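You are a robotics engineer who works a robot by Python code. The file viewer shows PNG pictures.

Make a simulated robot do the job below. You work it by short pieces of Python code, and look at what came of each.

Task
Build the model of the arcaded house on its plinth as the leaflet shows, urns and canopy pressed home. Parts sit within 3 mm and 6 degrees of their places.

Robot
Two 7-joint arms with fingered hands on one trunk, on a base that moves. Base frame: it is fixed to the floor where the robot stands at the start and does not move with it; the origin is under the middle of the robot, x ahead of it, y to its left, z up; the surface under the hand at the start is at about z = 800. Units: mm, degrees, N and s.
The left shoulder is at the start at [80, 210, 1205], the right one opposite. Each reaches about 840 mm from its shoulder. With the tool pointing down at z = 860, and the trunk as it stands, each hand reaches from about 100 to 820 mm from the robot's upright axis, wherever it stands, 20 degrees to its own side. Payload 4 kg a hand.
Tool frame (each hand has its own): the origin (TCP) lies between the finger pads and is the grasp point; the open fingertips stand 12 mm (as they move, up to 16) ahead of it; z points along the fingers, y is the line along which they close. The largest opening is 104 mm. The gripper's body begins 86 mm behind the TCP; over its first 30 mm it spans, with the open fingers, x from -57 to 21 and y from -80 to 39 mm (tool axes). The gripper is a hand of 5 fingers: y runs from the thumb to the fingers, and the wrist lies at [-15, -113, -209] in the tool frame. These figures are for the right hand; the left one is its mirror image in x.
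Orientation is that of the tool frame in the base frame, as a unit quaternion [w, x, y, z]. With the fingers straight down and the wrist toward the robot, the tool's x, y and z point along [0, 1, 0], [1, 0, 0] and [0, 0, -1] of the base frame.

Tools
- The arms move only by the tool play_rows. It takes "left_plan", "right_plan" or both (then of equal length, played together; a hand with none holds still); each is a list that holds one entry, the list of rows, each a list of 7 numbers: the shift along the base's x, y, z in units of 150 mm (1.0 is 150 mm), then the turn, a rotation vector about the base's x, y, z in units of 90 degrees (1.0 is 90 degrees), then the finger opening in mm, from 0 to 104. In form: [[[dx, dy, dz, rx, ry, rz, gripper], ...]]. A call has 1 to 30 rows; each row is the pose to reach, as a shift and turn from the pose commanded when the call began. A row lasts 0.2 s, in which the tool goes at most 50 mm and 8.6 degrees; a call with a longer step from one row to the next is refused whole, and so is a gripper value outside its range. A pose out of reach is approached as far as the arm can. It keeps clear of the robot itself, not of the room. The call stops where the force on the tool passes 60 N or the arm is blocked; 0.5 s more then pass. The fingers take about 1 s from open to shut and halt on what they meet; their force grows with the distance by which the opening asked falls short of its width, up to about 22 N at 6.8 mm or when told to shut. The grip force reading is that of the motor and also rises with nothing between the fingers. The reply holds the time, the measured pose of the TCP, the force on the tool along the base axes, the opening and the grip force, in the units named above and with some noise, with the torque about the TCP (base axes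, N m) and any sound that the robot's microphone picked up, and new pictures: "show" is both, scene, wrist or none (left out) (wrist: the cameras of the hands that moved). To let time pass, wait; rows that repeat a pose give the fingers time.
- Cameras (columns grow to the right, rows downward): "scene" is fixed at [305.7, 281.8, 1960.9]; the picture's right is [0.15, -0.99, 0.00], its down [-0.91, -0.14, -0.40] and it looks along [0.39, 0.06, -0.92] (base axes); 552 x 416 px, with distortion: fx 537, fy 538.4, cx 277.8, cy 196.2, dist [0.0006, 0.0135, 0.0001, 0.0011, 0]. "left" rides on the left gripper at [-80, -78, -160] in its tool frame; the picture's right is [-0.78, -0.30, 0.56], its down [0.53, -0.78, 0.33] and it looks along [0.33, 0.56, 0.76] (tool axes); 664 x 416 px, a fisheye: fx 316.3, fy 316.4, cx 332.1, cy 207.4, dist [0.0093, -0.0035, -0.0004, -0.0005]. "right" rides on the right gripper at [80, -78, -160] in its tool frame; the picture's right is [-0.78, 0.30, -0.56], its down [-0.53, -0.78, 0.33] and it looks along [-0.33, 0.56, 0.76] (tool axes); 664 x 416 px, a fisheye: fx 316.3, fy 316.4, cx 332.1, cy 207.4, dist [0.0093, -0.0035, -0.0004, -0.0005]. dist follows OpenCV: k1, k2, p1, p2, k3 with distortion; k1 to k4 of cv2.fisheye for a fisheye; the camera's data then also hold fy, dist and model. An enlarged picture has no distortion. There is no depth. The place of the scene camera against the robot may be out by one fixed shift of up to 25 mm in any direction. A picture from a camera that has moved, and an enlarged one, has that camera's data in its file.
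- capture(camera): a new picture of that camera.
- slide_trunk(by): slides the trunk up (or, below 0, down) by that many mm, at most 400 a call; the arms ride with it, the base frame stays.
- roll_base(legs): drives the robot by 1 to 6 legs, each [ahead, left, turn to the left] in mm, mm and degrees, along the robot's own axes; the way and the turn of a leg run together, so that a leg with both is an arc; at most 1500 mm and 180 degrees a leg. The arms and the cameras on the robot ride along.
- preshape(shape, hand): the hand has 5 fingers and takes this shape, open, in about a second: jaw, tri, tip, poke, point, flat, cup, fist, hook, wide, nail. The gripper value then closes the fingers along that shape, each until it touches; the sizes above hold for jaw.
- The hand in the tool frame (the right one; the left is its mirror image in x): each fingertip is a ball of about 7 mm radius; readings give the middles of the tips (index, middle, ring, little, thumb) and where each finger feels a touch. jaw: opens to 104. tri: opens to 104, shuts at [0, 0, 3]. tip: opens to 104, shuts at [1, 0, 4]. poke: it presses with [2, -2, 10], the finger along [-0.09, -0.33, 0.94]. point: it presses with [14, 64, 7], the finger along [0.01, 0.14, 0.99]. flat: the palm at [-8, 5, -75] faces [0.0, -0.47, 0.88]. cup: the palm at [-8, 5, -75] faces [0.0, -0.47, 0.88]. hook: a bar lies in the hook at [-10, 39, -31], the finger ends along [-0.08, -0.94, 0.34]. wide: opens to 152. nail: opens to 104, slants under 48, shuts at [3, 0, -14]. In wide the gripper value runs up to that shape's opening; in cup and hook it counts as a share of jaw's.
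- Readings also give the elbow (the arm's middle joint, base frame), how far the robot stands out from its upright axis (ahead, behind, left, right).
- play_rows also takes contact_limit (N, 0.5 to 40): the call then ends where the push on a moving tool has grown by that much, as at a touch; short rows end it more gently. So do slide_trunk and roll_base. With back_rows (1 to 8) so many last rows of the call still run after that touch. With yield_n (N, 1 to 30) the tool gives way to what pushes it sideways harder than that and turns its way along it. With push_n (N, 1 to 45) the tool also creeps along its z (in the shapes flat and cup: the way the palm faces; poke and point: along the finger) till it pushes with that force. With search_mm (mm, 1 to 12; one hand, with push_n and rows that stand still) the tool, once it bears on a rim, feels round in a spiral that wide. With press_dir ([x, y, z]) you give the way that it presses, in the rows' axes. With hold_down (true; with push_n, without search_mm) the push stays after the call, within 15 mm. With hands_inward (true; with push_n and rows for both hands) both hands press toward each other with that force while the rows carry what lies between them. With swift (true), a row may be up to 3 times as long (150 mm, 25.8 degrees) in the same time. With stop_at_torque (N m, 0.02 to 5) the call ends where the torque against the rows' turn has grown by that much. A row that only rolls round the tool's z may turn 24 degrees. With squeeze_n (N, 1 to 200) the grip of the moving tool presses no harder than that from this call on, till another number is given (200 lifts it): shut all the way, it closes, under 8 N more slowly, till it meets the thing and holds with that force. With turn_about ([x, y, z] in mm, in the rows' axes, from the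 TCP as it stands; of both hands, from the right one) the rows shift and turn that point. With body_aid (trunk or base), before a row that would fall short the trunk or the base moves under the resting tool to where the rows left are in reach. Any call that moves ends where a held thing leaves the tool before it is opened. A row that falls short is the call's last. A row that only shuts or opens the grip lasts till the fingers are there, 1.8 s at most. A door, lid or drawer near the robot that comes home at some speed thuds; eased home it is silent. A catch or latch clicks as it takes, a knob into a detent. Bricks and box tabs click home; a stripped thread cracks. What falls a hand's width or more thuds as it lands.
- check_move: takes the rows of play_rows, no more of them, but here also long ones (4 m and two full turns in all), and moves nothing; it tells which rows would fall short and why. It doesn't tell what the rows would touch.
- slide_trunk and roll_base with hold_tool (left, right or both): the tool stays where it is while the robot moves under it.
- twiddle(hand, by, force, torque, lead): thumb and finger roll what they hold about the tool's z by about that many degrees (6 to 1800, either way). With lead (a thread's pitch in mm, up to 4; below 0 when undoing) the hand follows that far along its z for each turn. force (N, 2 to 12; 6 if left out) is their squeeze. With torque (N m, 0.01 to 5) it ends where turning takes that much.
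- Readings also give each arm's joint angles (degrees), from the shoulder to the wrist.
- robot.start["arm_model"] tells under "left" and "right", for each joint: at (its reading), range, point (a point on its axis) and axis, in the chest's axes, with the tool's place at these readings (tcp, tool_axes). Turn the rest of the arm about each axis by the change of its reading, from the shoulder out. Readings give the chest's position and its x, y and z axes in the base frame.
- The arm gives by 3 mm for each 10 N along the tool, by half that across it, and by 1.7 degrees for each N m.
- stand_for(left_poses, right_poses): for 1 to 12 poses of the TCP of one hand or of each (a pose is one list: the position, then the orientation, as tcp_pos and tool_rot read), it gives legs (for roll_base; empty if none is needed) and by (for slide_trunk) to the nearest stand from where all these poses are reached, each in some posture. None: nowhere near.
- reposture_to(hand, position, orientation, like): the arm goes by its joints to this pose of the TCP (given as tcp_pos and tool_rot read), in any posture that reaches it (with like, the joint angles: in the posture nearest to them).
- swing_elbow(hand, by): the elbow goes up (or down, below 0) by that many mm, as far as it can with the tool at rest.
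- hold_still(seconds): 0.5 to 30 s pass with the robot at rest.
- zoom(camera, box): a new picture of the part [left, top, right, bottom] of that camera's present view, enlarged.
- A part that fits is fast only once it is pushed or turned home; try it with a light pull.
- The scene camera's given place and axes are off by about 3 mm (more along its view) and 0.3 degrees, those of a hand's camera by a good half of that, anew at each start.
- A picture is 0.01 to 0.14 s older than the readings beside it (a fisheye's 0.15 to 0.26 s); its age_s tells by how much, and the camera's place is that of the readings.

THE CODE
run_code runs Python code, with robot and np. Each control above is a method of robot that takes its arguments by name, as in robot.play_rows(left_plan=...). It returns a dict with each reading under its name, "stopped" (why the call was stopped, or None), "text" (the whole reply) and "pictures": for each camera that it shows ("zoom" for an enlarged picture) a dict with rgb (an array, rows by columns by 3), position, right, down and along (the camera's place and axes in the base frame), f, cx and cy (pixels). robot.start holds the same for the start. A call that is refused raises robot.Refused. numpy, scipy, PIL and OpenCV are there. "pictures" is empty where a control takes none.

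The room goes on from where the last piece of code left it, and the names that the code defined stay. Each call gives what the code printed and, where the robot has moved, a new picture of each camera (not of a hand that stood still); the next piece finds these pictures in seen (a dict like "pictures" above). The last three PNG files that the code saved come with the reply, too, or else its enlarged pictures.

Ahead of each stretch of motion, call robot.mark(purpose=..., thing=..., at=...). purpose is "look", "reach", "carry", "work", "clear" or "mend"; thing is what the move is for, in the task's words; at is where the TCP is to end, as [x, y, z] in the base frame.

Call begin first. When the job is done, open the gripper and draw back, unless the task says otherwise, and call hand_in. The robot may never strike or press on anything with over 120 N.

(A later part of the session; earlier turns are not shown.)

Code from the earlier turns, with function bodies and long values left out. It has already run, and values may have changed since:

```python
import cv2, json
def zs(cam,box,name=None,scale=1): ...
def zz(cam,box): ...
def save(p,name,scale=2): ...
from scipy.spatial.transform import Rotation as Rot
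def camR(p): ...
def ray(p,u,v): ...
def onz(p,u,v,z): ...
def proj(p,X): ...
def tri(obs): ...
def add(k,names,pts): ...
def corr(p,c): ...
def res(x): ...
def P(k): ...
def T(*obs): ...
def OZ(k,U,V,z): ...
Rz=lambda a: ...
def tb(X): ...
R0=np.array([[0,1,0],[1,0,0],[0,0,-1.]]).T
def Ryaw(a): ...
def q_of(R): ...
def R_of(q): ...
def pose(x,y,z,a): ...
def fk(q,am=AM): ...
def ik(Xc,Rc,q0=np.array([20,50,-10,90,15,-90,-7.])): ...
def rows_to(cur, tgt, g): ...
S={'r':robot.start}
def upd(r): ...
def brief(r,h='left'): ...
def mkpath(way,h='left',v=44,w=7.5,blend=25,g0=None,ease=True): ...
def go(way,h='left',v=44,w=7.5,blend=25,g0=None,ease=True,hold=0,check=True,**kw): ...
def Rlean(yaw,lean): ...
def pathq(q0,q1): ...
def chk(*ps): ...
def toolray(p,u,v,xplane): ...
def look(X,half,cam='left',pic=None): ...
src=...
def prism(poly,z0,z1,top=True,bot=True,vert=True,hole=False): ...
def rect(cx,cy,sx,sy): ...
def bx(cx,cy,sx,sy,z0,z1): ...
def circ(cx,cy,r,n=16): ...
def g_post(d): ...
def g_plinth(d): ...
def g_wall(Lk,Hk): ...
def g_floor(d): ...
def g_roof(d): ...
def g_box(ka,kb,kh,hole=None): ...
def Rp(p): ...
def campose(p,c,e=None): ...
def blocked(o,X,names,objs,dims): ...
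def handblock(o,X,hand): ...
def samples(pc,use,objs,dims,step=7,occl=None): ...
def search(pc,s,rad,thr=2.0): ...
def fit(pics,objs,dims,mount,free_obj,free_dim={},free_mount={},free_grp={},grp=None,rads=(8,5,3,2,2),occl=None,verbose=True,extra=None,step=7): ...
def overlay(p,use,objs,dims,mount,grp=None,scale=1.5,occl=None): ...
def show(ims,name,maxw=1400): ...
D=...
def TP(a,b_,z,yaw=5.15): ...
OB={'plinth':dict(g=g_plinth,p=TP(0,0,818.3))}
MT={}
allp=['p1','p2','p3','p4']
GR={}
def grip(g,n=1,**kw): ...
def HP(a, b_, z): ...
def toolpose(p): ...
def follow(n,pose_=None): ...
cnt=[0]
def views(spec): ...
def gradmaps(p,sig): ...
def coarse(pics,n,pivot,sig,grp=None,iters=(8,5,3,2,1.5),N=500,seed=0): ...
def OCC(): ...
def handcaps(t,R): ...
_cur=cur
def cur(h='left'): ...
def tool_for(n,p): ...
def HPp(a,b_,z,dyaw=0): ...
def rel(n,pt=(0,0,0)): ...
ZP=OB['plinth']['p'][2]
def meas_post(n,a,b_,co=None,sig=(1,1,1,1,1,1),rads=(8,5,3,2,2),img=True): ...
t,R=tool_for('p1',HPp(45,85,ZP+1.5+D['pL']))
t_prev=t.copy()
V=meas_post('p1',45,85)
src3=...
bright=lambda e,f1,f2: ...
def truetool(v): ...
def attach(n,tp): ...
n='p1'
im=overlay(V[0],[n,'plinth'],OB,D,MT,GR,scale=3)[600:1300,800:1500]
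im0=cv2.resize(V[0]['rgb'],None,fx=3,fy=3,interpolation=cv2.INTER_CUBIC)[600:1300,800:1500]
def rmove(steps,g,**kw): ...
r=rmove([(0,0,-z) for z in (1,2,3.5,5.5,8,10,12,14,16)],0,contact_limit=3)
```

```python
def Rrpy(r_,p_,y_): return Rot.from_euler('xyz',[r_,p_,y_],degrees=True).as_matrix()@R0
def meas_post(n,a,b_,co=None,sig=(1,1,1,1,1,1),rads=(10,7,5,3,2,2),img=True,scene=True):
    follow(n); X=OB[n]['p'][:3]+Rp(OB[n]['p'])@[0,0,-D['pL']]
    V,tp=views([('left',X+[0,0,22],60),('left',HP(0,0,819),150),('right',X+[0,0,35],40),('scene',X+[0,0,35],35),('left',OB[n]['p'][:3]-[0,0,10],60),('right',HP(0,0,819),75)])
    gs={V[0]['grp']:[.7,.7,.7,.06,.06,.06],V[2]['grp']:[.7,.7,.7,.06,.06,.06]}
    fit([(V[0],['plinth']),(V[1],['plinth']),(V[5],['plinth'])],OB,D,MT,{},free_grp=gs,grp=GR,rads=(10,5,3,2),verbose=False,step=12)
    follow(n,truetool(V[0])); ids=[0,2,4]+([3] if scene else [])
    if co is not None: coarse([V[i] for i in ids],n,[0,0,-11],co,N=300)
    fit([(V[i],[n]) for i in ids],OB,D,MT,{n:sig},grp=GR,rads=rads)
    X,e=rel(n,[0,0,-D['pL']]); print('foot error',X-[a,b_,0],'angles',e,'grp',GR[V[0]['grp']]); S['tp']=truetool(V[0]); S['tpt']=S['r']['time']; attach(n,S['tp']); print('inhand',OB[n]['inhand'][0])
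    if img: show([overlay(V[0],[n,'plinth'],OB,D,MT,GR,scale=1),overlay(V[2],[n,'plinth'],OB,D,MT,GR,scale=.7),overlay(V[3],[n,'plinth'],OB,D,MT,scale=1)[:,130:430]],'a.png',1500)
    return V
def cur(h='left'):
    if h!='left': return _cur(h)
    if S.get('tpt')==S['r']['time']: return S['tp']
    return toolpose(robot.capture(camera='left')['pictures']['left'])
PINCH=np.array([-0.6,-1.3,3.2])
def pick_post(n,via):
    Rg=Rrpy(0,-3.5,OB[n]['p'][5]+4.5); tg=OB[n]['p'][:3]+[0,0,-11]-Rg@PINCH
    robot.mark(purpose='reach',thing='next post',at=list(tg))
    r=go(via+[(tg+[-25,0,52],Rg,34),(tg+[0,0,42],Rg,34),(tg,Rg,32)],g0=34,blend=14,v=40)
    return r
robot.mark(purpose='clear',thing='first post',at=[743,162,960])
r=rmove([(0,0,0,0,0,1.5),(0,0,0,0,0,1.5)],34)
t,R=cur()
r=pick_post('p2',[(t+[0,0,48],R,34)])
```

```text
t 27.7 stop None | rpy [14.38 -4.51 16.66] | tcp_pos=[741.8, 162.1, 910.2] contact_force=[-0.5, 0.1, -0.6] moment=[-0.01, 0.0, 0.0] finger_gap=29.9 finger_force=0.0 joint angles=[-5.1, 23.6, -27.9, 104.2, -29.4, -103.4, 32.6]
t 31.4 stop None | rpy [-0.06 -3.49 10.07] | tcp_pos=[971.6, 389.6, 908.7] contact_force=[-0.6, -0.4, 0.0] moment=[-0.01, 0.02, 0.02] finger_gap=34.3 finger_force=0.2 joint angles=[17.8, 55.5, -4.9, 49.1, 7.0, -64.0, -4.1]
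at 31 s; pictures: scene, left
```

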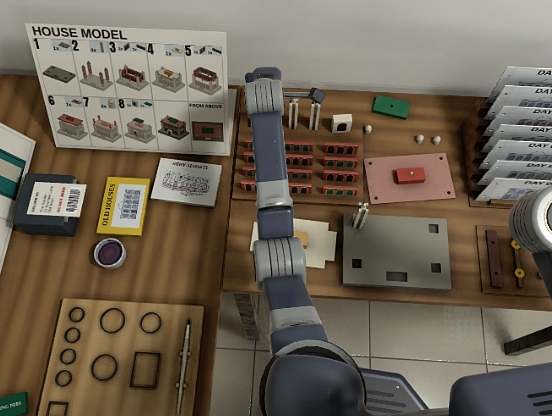

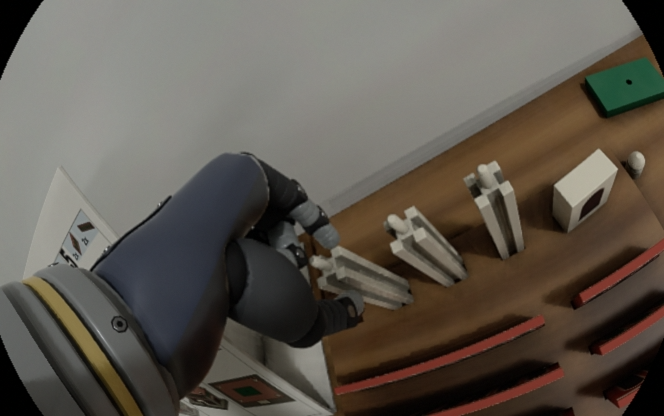

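```python
def carry_post(n,a,b_,via,h=7):
    tp=cur(); attach(n,tp); t,R=tp
    td,Rd=tool_for(n,HPp(a,b_,ZP+h+D['pL']))
    robot.mark(purpose='carry',thing='post into its socket',at=list(td-[0,0,h+10]))
    return go([(t+[0,0,66],R,0)]+[(v,Rd,0) for v in via]+[(td,Rd,0)],blend=22,hold=2)
r=grip(0,1,squeeze_n=8)
r=carry_post('p2',45,-85,[[895,365,978],[790,70,968]],h=9)
V=meas_post('p2',45,-85,co=[1,1,1,2,2,3])
```

```text
t 33.1 stop None | rpy [ 0.02 -3.42 10.07] | tcp_pos=[971.9, 390.0, 908.7] contact_force=[-0.9, 0.0, 0.5] moment=[0.0, 0.0, -0.03] finger_gap=16.4 finger_force=3.5 joint angles=[17.8, 55.6, -4.9, 49.0, 7.1, -64.0, -4.2]
   >> left_touch: [[0.8, 10.1, 1.9], -, -, -, [-1.3, -10.0, 3.0]]
   tips [-0.5, 12.9, 4.7] [0.2, -14.9, 1.7]
t 37.3 stop None | rpy [ 0.03 -3.42  9.82] | tcp_pos=[756.9, -7.5, 935.6] contact_force=[0.0, 0.4, -0.3] moment=[-0.01, 0.01, 0.0] finger_gap=9.7 finger_force=3.5 joint angles=[-23.1, 36.8, -25.8, 91.7, -18.4, -101.3, 49.6]
   >> left_touch: [[-1.6, 8.7, 2.7], -, -, -, [-1.9, -8.2, 0.1]]
coarse p2 [ 1.11 -1.83 -0.12 -0.16  1.93  7.96] score 3.18
fit n 1261 found 0.88 med 0.41 px
   p2 [757.86 -11.43 943.09   0.47   1.84  14.13] sd [0.07 0.08 0.13 0.04 0.05 0.09]
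foot error [-1.55 -3.26 11.01] angles [0.47 1.84 8.96] grp [-0.04 -1.56 -0.1   0.04 -0.   -0.07]
inhand [-2.26  0.13 -7.72]
at 37 s; pictures: scene, left, a.png
```

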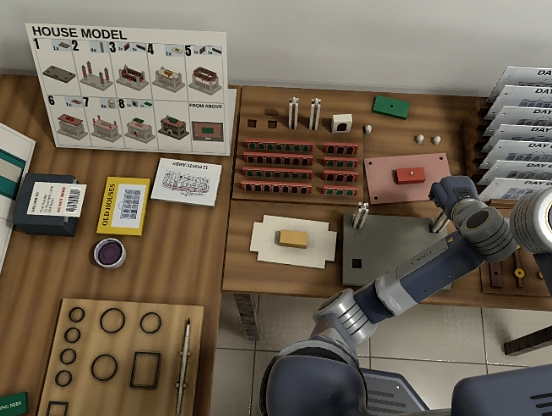

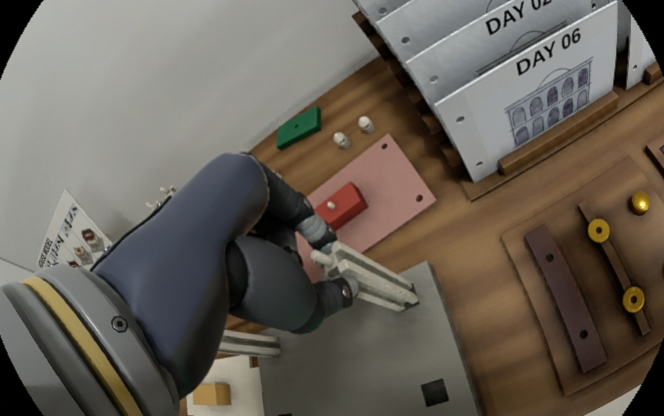

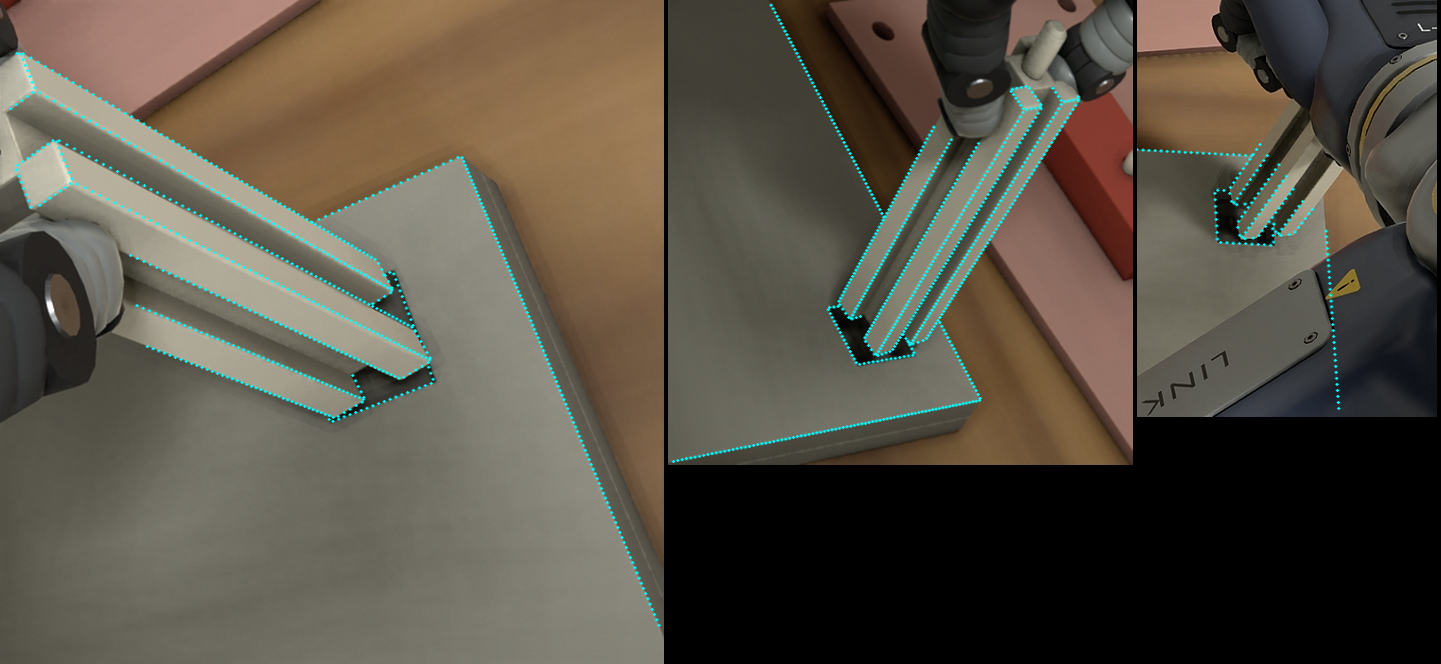

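```python
def align(n,a,b_,h):
    t,R=tool_for(n,HPp(a,b_,ZP+h+D['pL'])); return go([(t,R,0)],v=12,w=3.5,hold=2)
align('p2',45,-85,2.0)
V=meas_post('p2',45,-85)
```

```text
t 38.5 stop None | rpy [-0.62 -5.75  1.09] | tcp_pos=[753.3, -5.4, 925.8] contact_force=[-0.7, -0.6, 0.2] moment=[0.02, -0.03, 0.0] finger_gap=9.7 finger_force=3.6 joint angles=[-19.2, 31.4, -27.0, 96.8, -16.1, -94.1, 42.1]
   >> left_touch: [[-0.2, 9.2, 1.6], -, -, -, [-2.0, -7.8, 0.1]]
fit n 1180 found 0.95 med 0.85 px
   p2 [754.73  -6.36 932.71  -0.42  -0.12   4.06] sd [0.11 0.09 0.17 0.04 0.05 0.11]
foot error [-0.29  0.9   0.57] angles [-0.42 -0.12 -1.11] grp [ 0.21 -0.17 -0.23  0.    0.   -0.07]
inhand [-1.78  0.59 -6.81]
at 39 s; pictures: scene, left, a.png
```

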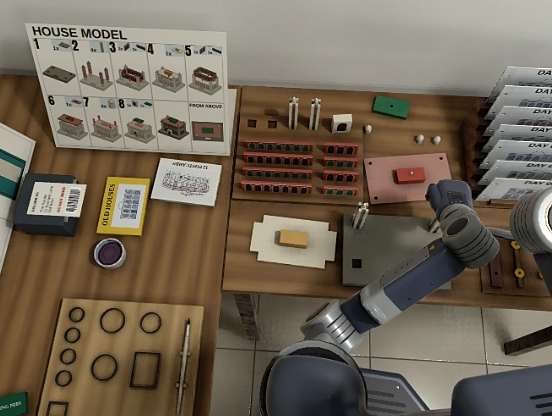

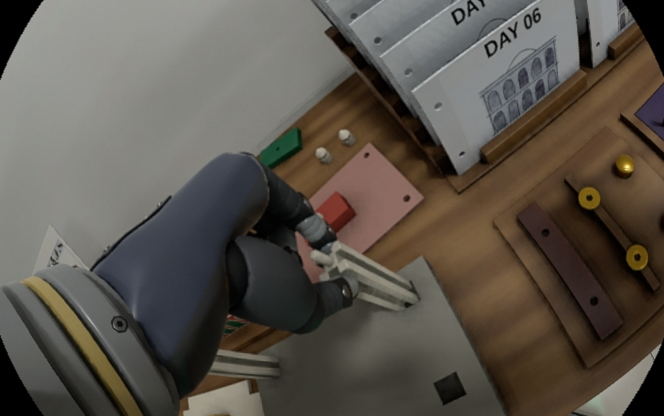

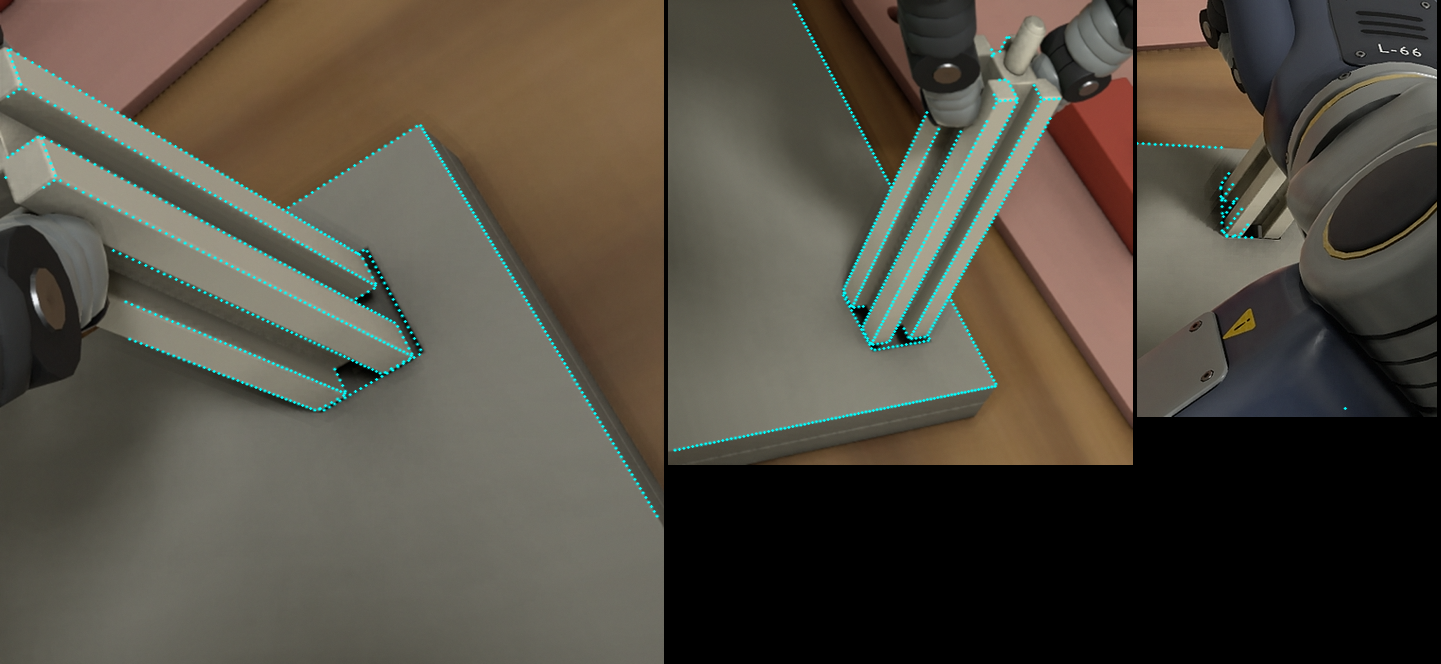

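```python
n='p2'; keep=OB[n]['p'].copy()
for ids in ([0,4],[2],[0,4,2]):
    OB[n]['p'][:]=keep
    fit([(V[i],[n]) for i in ids],OB,D,MT,{n:[1.5]*6},grp=GR,rads=(5,3,2,2)); print(ids,rel(n,[0,0,-D['pL']]))
print(GR[V[2]['grp']],V[0]['age_s'],V[2]['age_s'],V[3]['age_s'])
OB[n]['p'][:]=keep
fit([(V[i],[n]) for i in (0,4)],OB,D,MT,{n:[1.5]*6},grp=GR,rads=(5,3,2,2))
im=overlay(V[0],[n,'plinth'],OB,D,MT,GR,scale=3)[650:1350,750:1450]; im2=overlay(V[2],[n,'plinth'],OB,D,MT,GR,scale=3)[1000:1700,550:1250]
show([im,im2],'a.png')
```

```text
fit n 758 found 0.88 med 0.52 px
   p2 [755.16  -6.11 931.91  -0.49   0.05   4.72] sd [0.17 0.13 0.28 0.04 0.06 0.13]
[0, 4] (array([ 44.83, -84.01,  -0.22]), array([-0.49,  0.05, -0.45]))
fit n 377 found 0.94 med 0.45 px
   p2 [755.18  -5.91 932.37   0.45  -0.98   3.66] sd [0.51 0.53 0.67 0.31 0.33 0.22]
[2] (array([ 46.93, -82.03,   0.25]), array([ 0.45, -0.98, -1.51]))
fit n 1148 found 0.97 med 0.89 px
   p2 [754.86  -6.26 932.5   -0.45  -0.08   3.83] sd [0.11 0.09 0.18 0.04 0.05 0.11]
[0, 4, 2] (array([ 44.76, -84.05,   0.36]), array([-0.45, -0.08, -1.34]))
[-0.41  0.53  0.38 -0.03 -0.01 -0.05] 0.206 0.198 0.045
fit n 758 found 0.88 med 0.52 px
   p2 [755.16  -6.11 931.91  -0.49   0.05   4.72] sd [0.17 0.13 0.28 0.04 0.06 0.13]
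at 39 s; pictures: a.png
```

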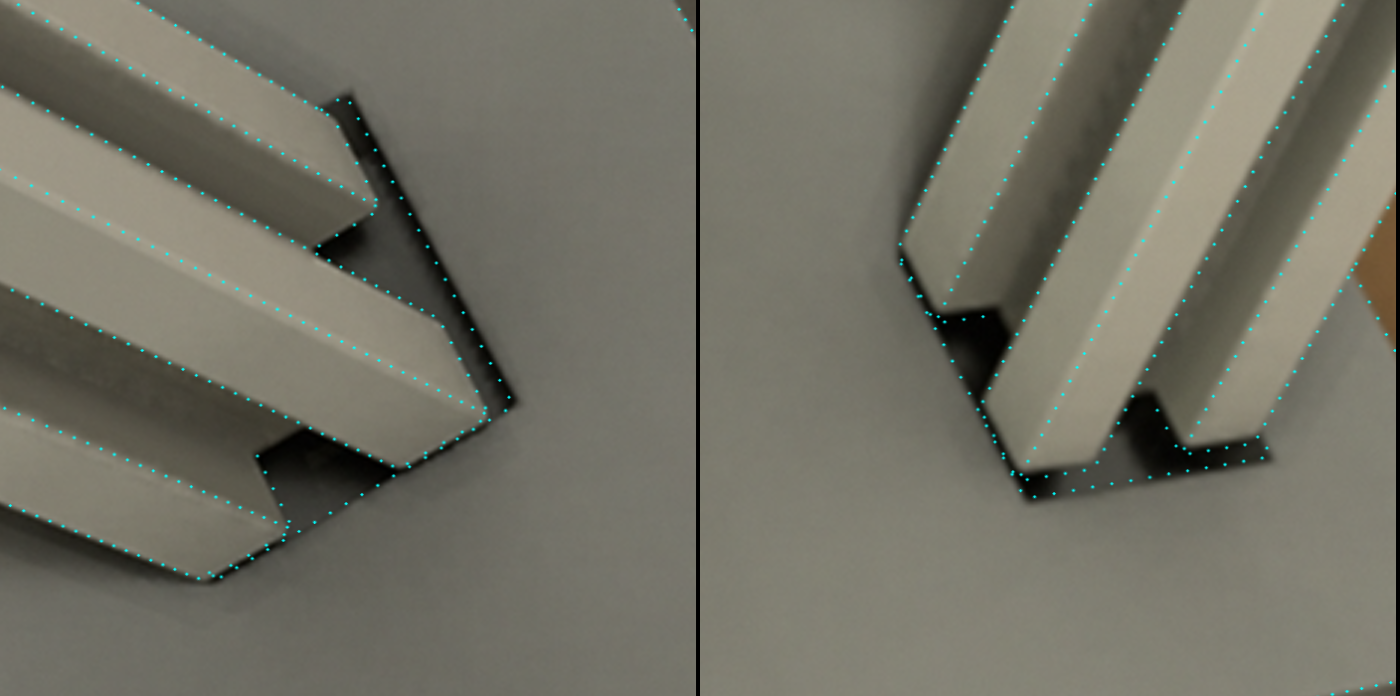

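```python
src4=src3.replace("        if not ok.any(): continue\n","        if 'roi' in pc: ok&=np.min([np.linalg.norm(X-c_,axis=1) for c_ in pc['roi'][0]],0)<pc['roi'][1]\n        if not ok.any(): continue\n")
exec(src4)
def local_post(n,a,b_,V):
    X=HP(a,b_,ZP); W=[dict(V[i],roi=([X],27)) for i in (0,2,3)]; W[2]['grp']='sc_%d'%cnt[0]
    g=dict(GR); g={k:v.copy() for k,v in g.items()}
    fit([(w,['plinth']) for w in W[:2]],OB,D,MT,{},free_grp={w['grp']:[.3,.3,0,0,0,0] for w in W[:2]},grp=g,rads=(2,2),step=3,verbose=False)
    q=OB[n]['p'].copy()
    fit([(w,[n]) for w in W[:2]],OB,D,MT,{n:[1,1,1,0,0,1]},grp=g,rads=(4,3,2,2),step=3)
    Xf,e=rel(n,[0,0,-D['pL']]); print('LOCAL foot error',Xf-[a,b_,0],e,[g[w['grp']][:2]-GR[w['grp']][:2] for w in W[:2]])
    return g
OB[n]['p'][:]=keep
g=local_post('p2',45,-85,V)
im=overlay(V[0],[n,'plinth'],OB,D,MT,g,scale=3)[650:1350,750:1450]; im2=overlay(V[2],[n,'plinth'],OB,D,MT,g,scale=3)[1000:1700,550:1250]
show([im,im2],'a.png')
```

```text
fit n 492 found 0.98 med 0.63 px
   p2 [754.48  -6.28 933.46  -0.42  -0.12   4.11] sd [0.09 0.08 0.21 0.18]
LOCAL foot error [-0.53  1.01  1.33] [-0.42 -0.12 -1.06] [array([-0.35,  0.01]), array([-0.12, -0.33])]
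at 39 s; pictures: a.png
```

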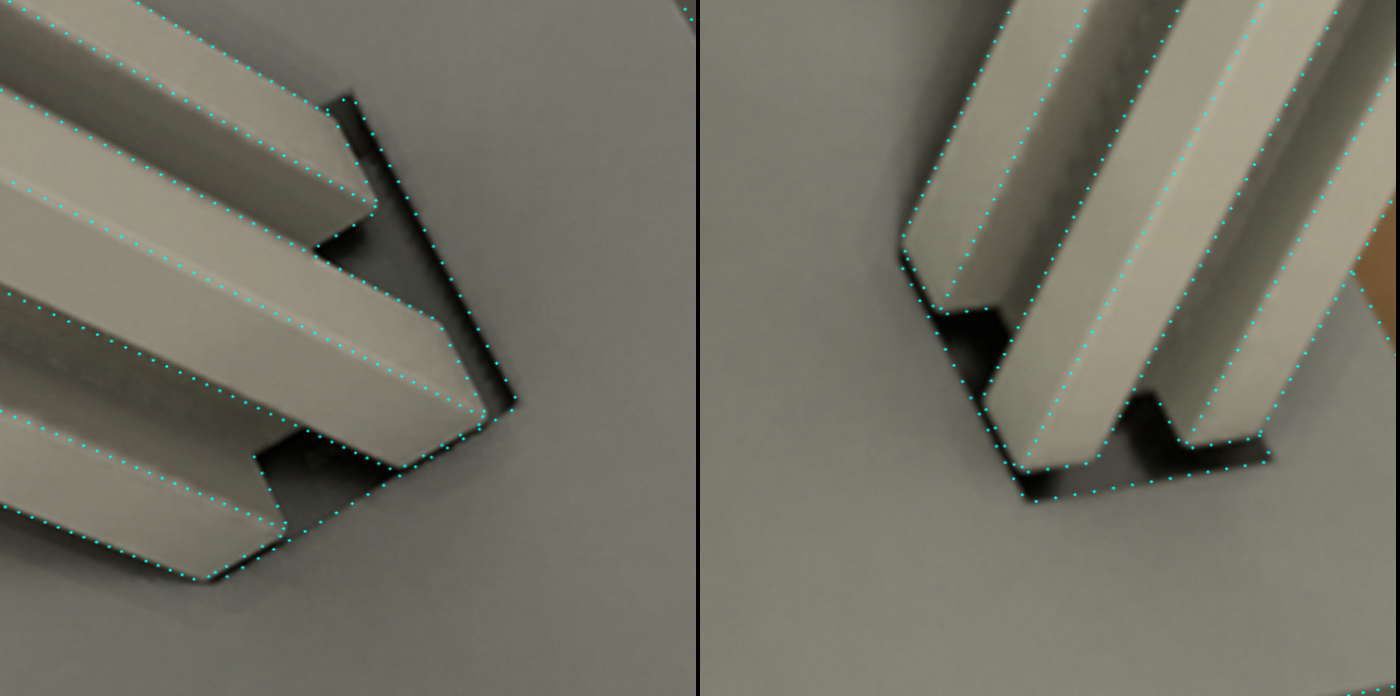

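```python
def insert(dab,dyaw,depth,lim=3,g=0,steps=None):
    d=Rz(OB['plinth']['p'][5])@[dab[0],dab[1],0]
    zs_=steps or [0,0,.7,1.7,3]+list(np.arange(5,depth+2.01,2.0))
    z0=cur()[0][2]
    r=rmove([(d[0],d[1],-z,0,0,dyaw) for z in zs_],g,contact_limit=lim); print('went down',z0-r['left_tcp_pos'][2]); return r
r=insert((0.55,-0.9),1.0,13)
V=meas_post('p2',45,-85,rads=(6,4,2,2))
```

```text
t 41.5 stop stopped in row 11 (left hand): the force on the tool changed by as much as was asked; the commanded pose now lies on the row's line, as far along as the tool got | rpy [-0.57 -5.5   1.73] | tcp_pos=[755.6, -5.3, 913.6] contact_force=[-0.6, -0.5, -0.5] moment=[0.04, 0.01, 0.02] finger_gap=9.9 finger_force=5.1 joint angles=[-19.3, 30.2, -27.1, 95.7, -16.9, -92.4, 43.2]
   >> left_touch: [[-1.2, 8.7, 1.9], -, -, -, [-1.5, -7.9, 1.2]]
went down 12.25087363735804
fit n 998 found 0.97 med 0.79 px
   p2 [755.46  -7.12 920.91  -0.11  -0.58   5.11] sd [0.16 0.13 0.26 0.11 0.14 0.12]
foot error [  1.28   0.7  -11.23] angles [-0.11 -0.58 -0.06] grp [ 0.81 -0.64 -0.11  0.04  0.04 -0.05]
inhand [-1.69  0.46 -7.15]
at 41 s; pictures: scene, left, a.png
```

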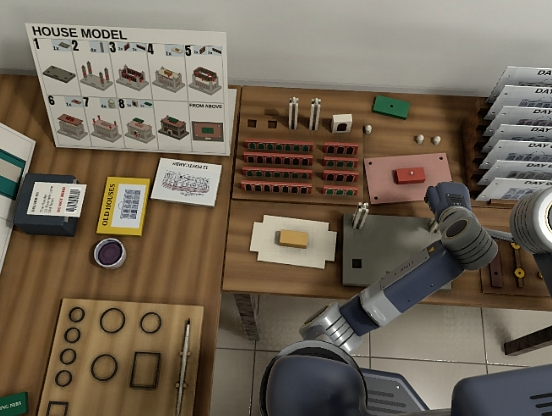

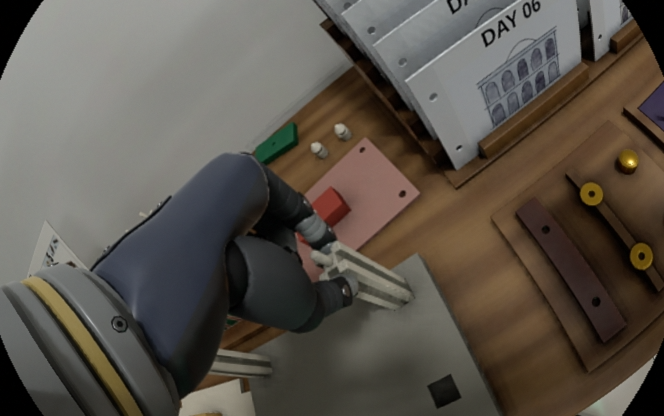

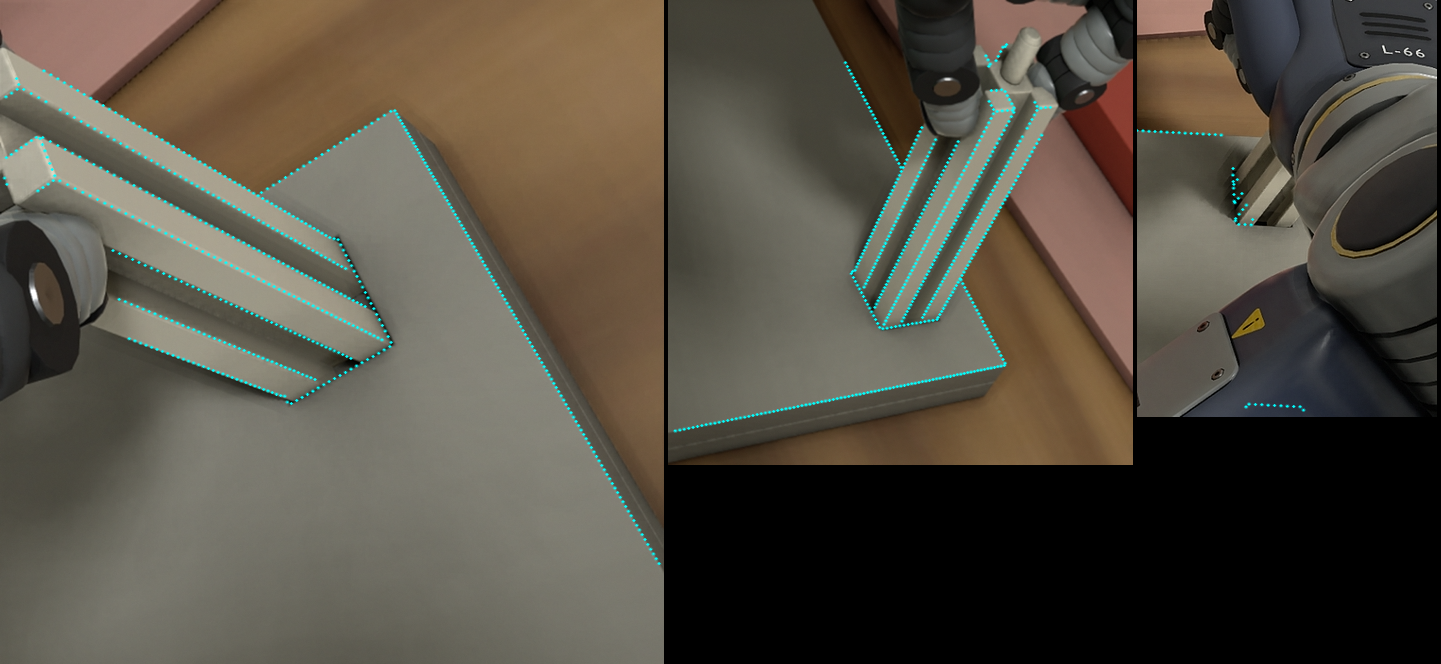

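```python
fit([(V[i],['p2']) for i in (0,2,4)],OB,D,MT,{'p2':[1.5]*6},{'pw':1,'pg':1},grp=GR,rads=(4,3,2,2)); print(rel('p2',[0,0,-D['pL']]))
robot.mark(purpose='clear',thing='second post',at=[755,-5,962])
r=grip(34)
t,R=cur()
r=pick_post('p3',[(t+[0,0,52],R,34)])
```

```text
fit n 976 found 0.85 med 0.26 px
   p2 [755.98  -6.66 920.04  -0.43  -0.11   4.12] sd [0.19 0.16 0.31 0.14 0.18 0.11]
   {'pw': 19.82, 'pg': 6.76}
(array([ 45.91, -84.53, -12.09]), array([-0.43, -0.11, -1.05]))
t 43.0 stop None | rpy [-0.57 -5.5   1.73] | tcp_pos=[755.4, -5.2, 913.5] contact_force=[-0.1, 0.3, -0.2] moment=[-0.02, 0.01, 0.01] finger_gap=39.0 finger_force=0.0 joint angles=[-19.3, 30.1, -27.1, 95.7, -16.9, -92.4, 43.2]
   tips [-0.4, 24.8, 3.8] [-0.7, -26.9, 2.8]
t 48.3 stop None | rpy [ 0.26 -3.52  9.9 ] | tcp_pos=[974.9, 337.9, 907.7] contact_force=[0.7, -0.4, -0.5] moment=[0.01, 0.03, -0.04] finger_gap=34.4 finger_force=0.1 joint angles=[13.2, 53.7, -6.9, 52.3, 3.8, -65.1, 2.3]
at 48 s; pictures: scene, left
```

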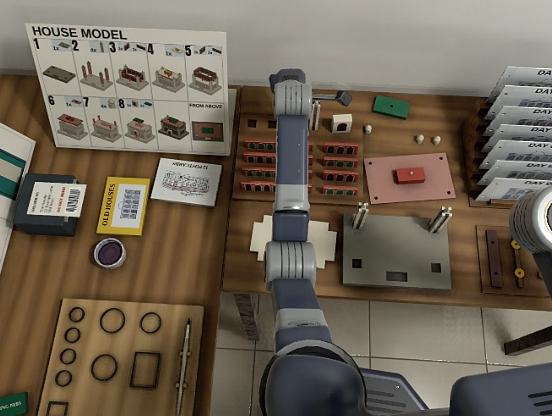

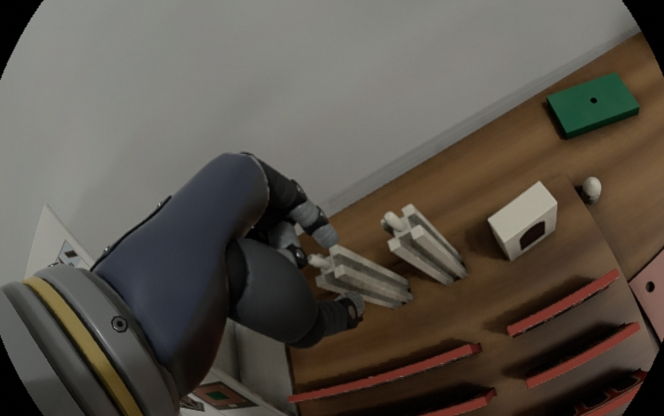

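```python
D.update(pw=19.8,pg=7.0)
r=grip(0,1,squeeze_n=8)
r=carry_post('p3',-45,-85,[[895,320,978],HP(105,25,975),HP(10,-20,955)],h=9)
V=meas_post('p3',-45,-85,co=[1,1,1,2,2,4],scene=False)
```

```text
t 49.6 stop None | rpy [ 0.26 -3.52  9.9 ] | tcp_pos=[975.1, 337.8, 907.9] contact_force=[-0.6, 0.2, -0.5] moment=[0.0, -0.03, -0.03] finger_gap=15.3 finger_force=4.3 joint angles=[13.2, 53.8, -6.9, 52.3, 3.8, -65.1, 2.3]
   >> left_touch: [[-1.7, 5.9, 2.9], -, -, -, [1.3, -10.1, 0.8]]
   tips [-1.1, 11.2, 2.9] [0.3, -15.0, 1.5]
t 54.1 stop None | rpy [ 0.43 -3.54  9.89] | tcp_pos=[665.9, -15.7, 932.6] contact_force=[0.2, -0.3, -0.8] moment=[-0.01, 0.0, 0.0] finger_gap=7.5 finger_force=3.8 joint angles=[-28.5, 29.1, -31.5, 104.4, -24.7, -111.7, 55.4]
   >> left_touch: [[-2.2, 6.6, 3.1], -, -, -, [0.0, -8.8, 0.8]]
coarse p3 [ 1.43 -1.18 -0.73  5.81  3.28 -0.73] score 1.83
fit n 1100 found 0.43 med 0.30 px
   p3 [669.77 -20.81 938.01   7.01   2.67   1.5 ] sd [0.16 0.18 0.32 0.09 0.11 0.15]
foot error [-0.75  9.02  6.83] angles [ 7.01  2.67 -3.67] grp [-0.18 -0.79 -0.59  0.03 -0.    0.01]
inhand [-3.1   3.64 -5.69]
at 54 s; pictures: scene, left, a.png
```

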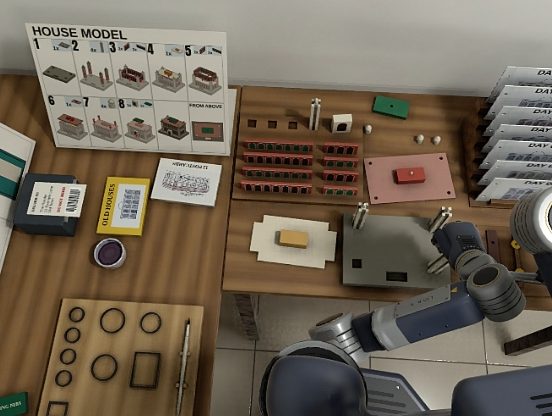

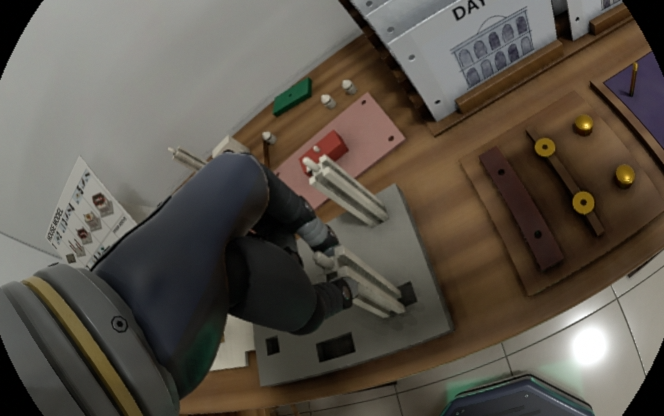

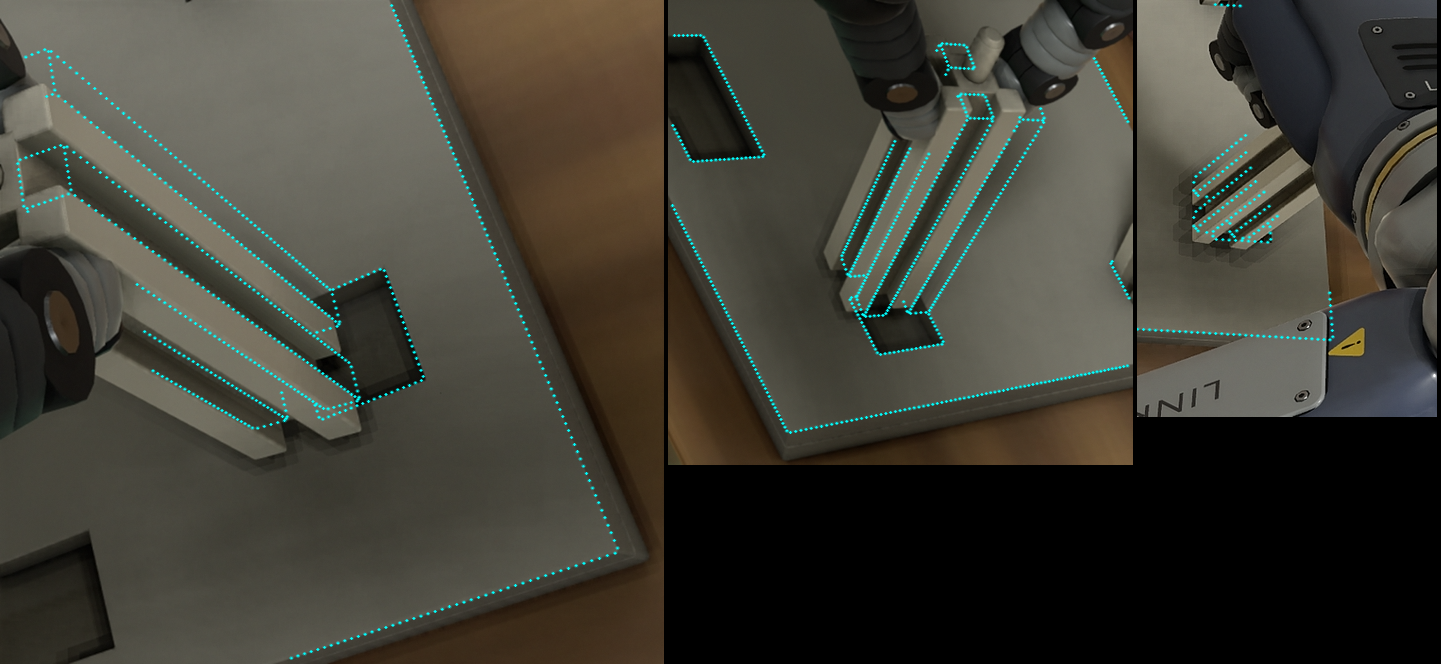

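```python
def refit(n,V,ids,a,b_,co=None,shift=(0,0,0)):
    OB[n]['p'][:3]+=shift
    if co is not None: coarse([V[i] for i in ids],n,[0,0,-11],co,N=300,iters=(5,3,2,1.5))
    fit([(V[i],[n]) for i in ids],OB,D,MT,{n:[1.5]*6},grp=GR,rads=(10,7,5,3,2,2))
    X,e=rel(n,[0,0,-D['pL']]); print('foot error',X-[a,b_,0],'angles',e); attach(n,S['tp']); print('inhand',OB[n]['inhand'][0])
    show([overlay(V[0],[n,'plinth'],OB,D,MT,GR,scale=1),overlay(V[2],[n,'plinth'],OB,D,MT,GR,scale=.7),overlay(V[3],[n,'plinth'],OB,D,MT,scale=1)[:,130:430]],'a.png',1500)
refit('p3',V,[0,2,3,4],-45,-85,co=[1,1.5,1,1,1,3],shift=(-4.5,3,2))
```

```text
coarse p3 [-0.54 -2.24 -0.41 -0.07  0.06 -0.28] score 3.53
fit n 1097 found 0.86 med 0.31 px
   p3 [664.36 -20.51 940.38   7.1    2.59   0.72] sd [0.08 0.09 0.15 0.04 0.05 0.11]
foot error [-5.75 10.03  9.22] angles [ 7.1   2.59 -4.45]
inhand [-1.86 -1.48 -8.37]
at 54 s; pictures: a.png
```

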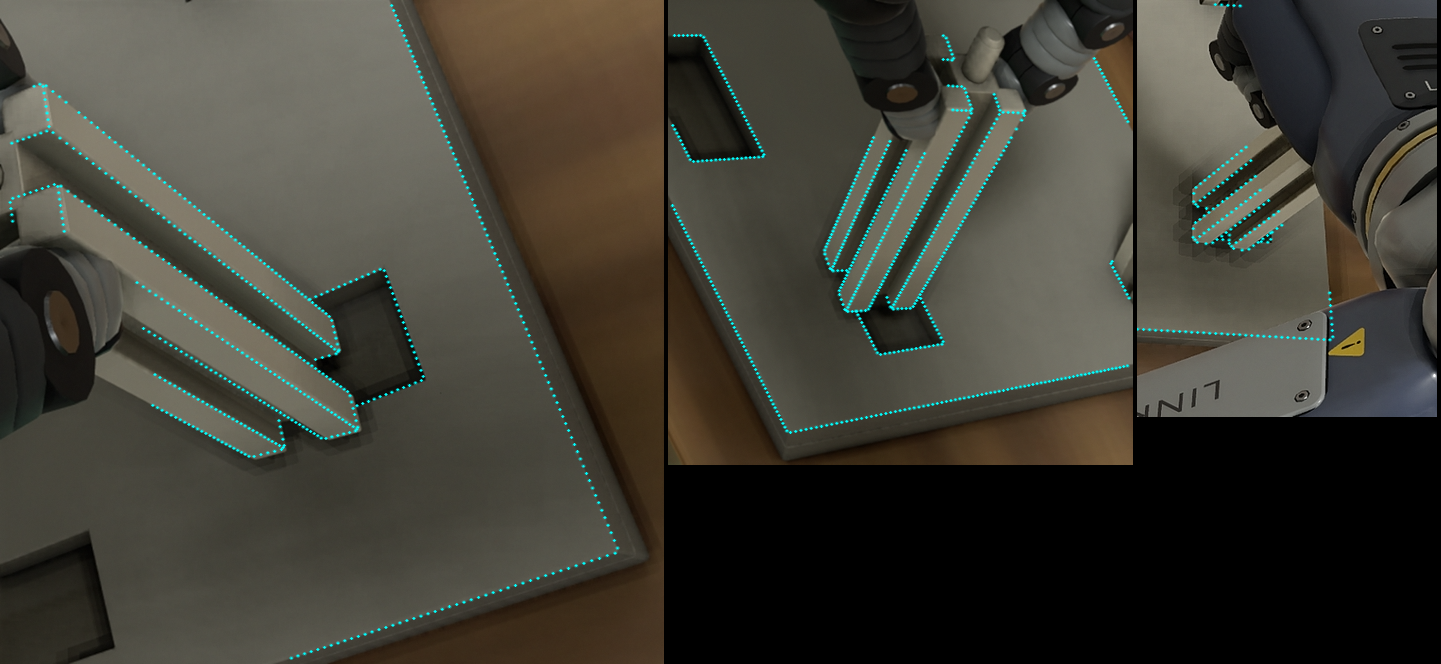

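```python
def align(n,a,b_,h):
    t,R=tool_for(n,HPp(a,b_,ZP+h+D['pL'])); return go([(t,R,0)],v=12,w=3.5,hold=3)
align('p3',-45,-85,2.5)
V=meas_post('p3',-45,-85)
g=local_post('p3',-45,-85,V)
```

```text
t 55.6 stop None | rpy [-7.35 -4.93 14.9 ] | tcp_pos=[668.7, -12.1, 926.4] contact_force=[0.1, 0.1, -1.4] moment=[0.02, -0.04, 0.0] finger_gap=7.5 finger_force=3.7 joint angles=[-27.2, 23.7, -30.7, 108.1, -26.9, -106.2, 62.1]
   >> left_touch: [[-0.7, 6.4, 3.1], -, -, -, [0.1, -9.1, 0.6]]
fit n 981 found 0.89 med 0.22 px
   p3 [666.85 -14.01 934.7   -0.22   0.18   4.98] sd [0.08 0.08 0.16 0.04 0.04 0.11]
foot error [0.92 1.62 2.56] angles [-0.22  0.18 -0.19] grp [-1.52 -0.86 -0.08  0.01 -0.08 -0.04]
inhand [-1.79 -1.37 -8.09]
fit n 437 found 0.96 med 0.39 px
   p3 [666.73 -13.96 934.95  -0.22   0.18   5.37] sd [0.07 0.09 0.24 0.17]
LOCAL foot error [0.81 1.67 2.81] [-0.22  0.18  0.19] [array([-0.22, -0.07]), array([-0.23,  0.1 ])]
at 56 s; pictures: scene, left, a.png
```

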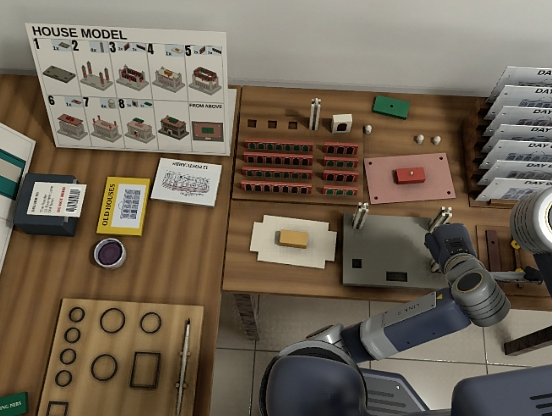

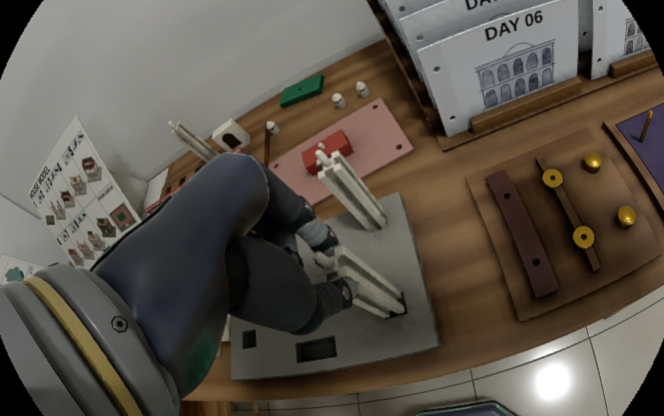

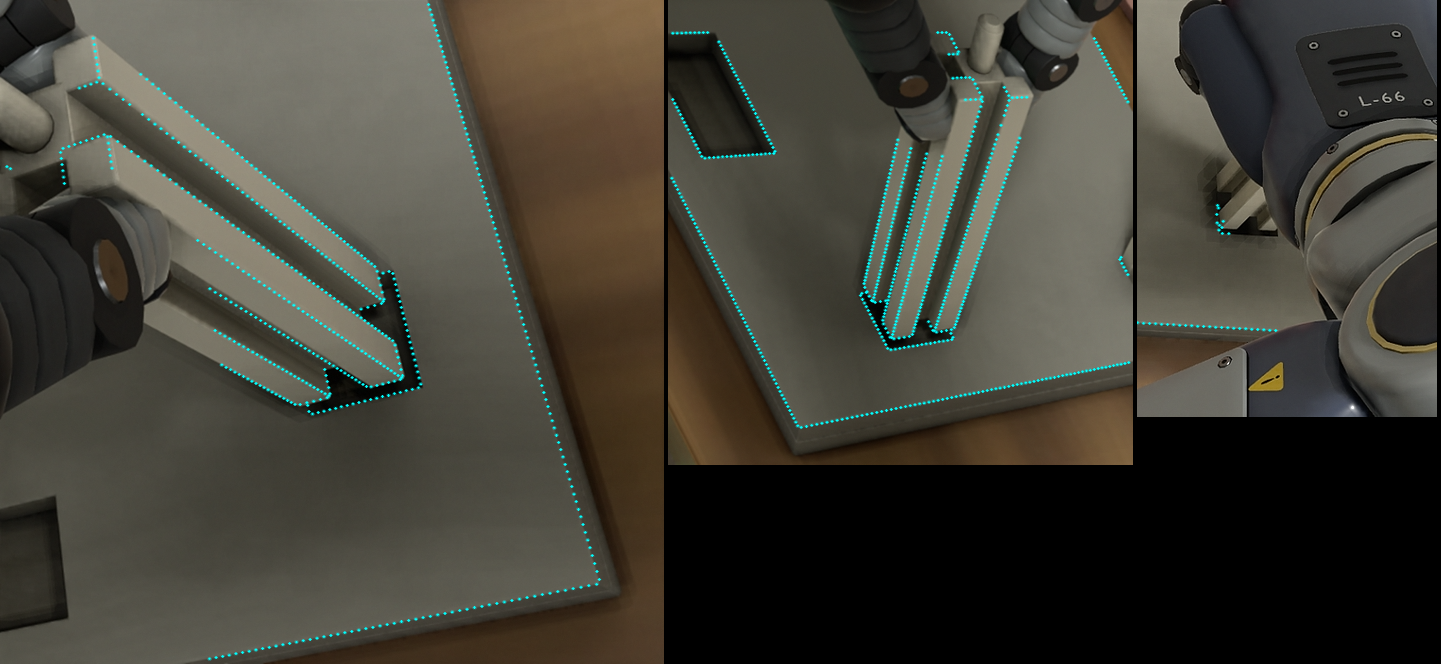

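```python
r=insert((-0.85,-1.65),0,14.5,steps=[.3,.8,1.4,2,3,4.5,6.5,8.5,10.5,12.5,14.5,16.5])
V=meas_post('p3',-45,-85,rads=(6,4,2,2))
```

```text
t 58.7 stop stopped in row 12 (left hand): the force on the tool changed by as much as was asked; the commanded pose now lies on the row's line, as far along as the tool got | rpy [-7.38 -5.09 14.91] | tcp_pos=[666.6, -14.8, 913.4] contact_force=[0.0, -0.3, 1.7] moment=[0.03, 0.0, -0.03] finger_gap=6.0 finger_force=5.2 joint angles=[-27.2, 21.8, -31.0, 107.1, -27.6, -103.9, 63.3]
   >> left_touch: [[-0.2, 8.2, 4.1], -, -, -, [0.2, -9.1, 1.5]]
went down 13.18773474689192
fit n 823 found 0.88 med 0.21 px
   p3 [665.96 -15.35 920.56  -0.07  -0.3    6.13] sd [0.13 0.13 0.28 0.12 0.13 0.12]
foot error [  0.86   0.66 -11.58] angles [-0.07 -0.3   0.96] grp [ 0.17 -0.09 -0.63 -0.    0.01  0.  ]
inhand [-1.59 -0.93 -7.15]
at 59 s; pictures: scene, left, a.png
```

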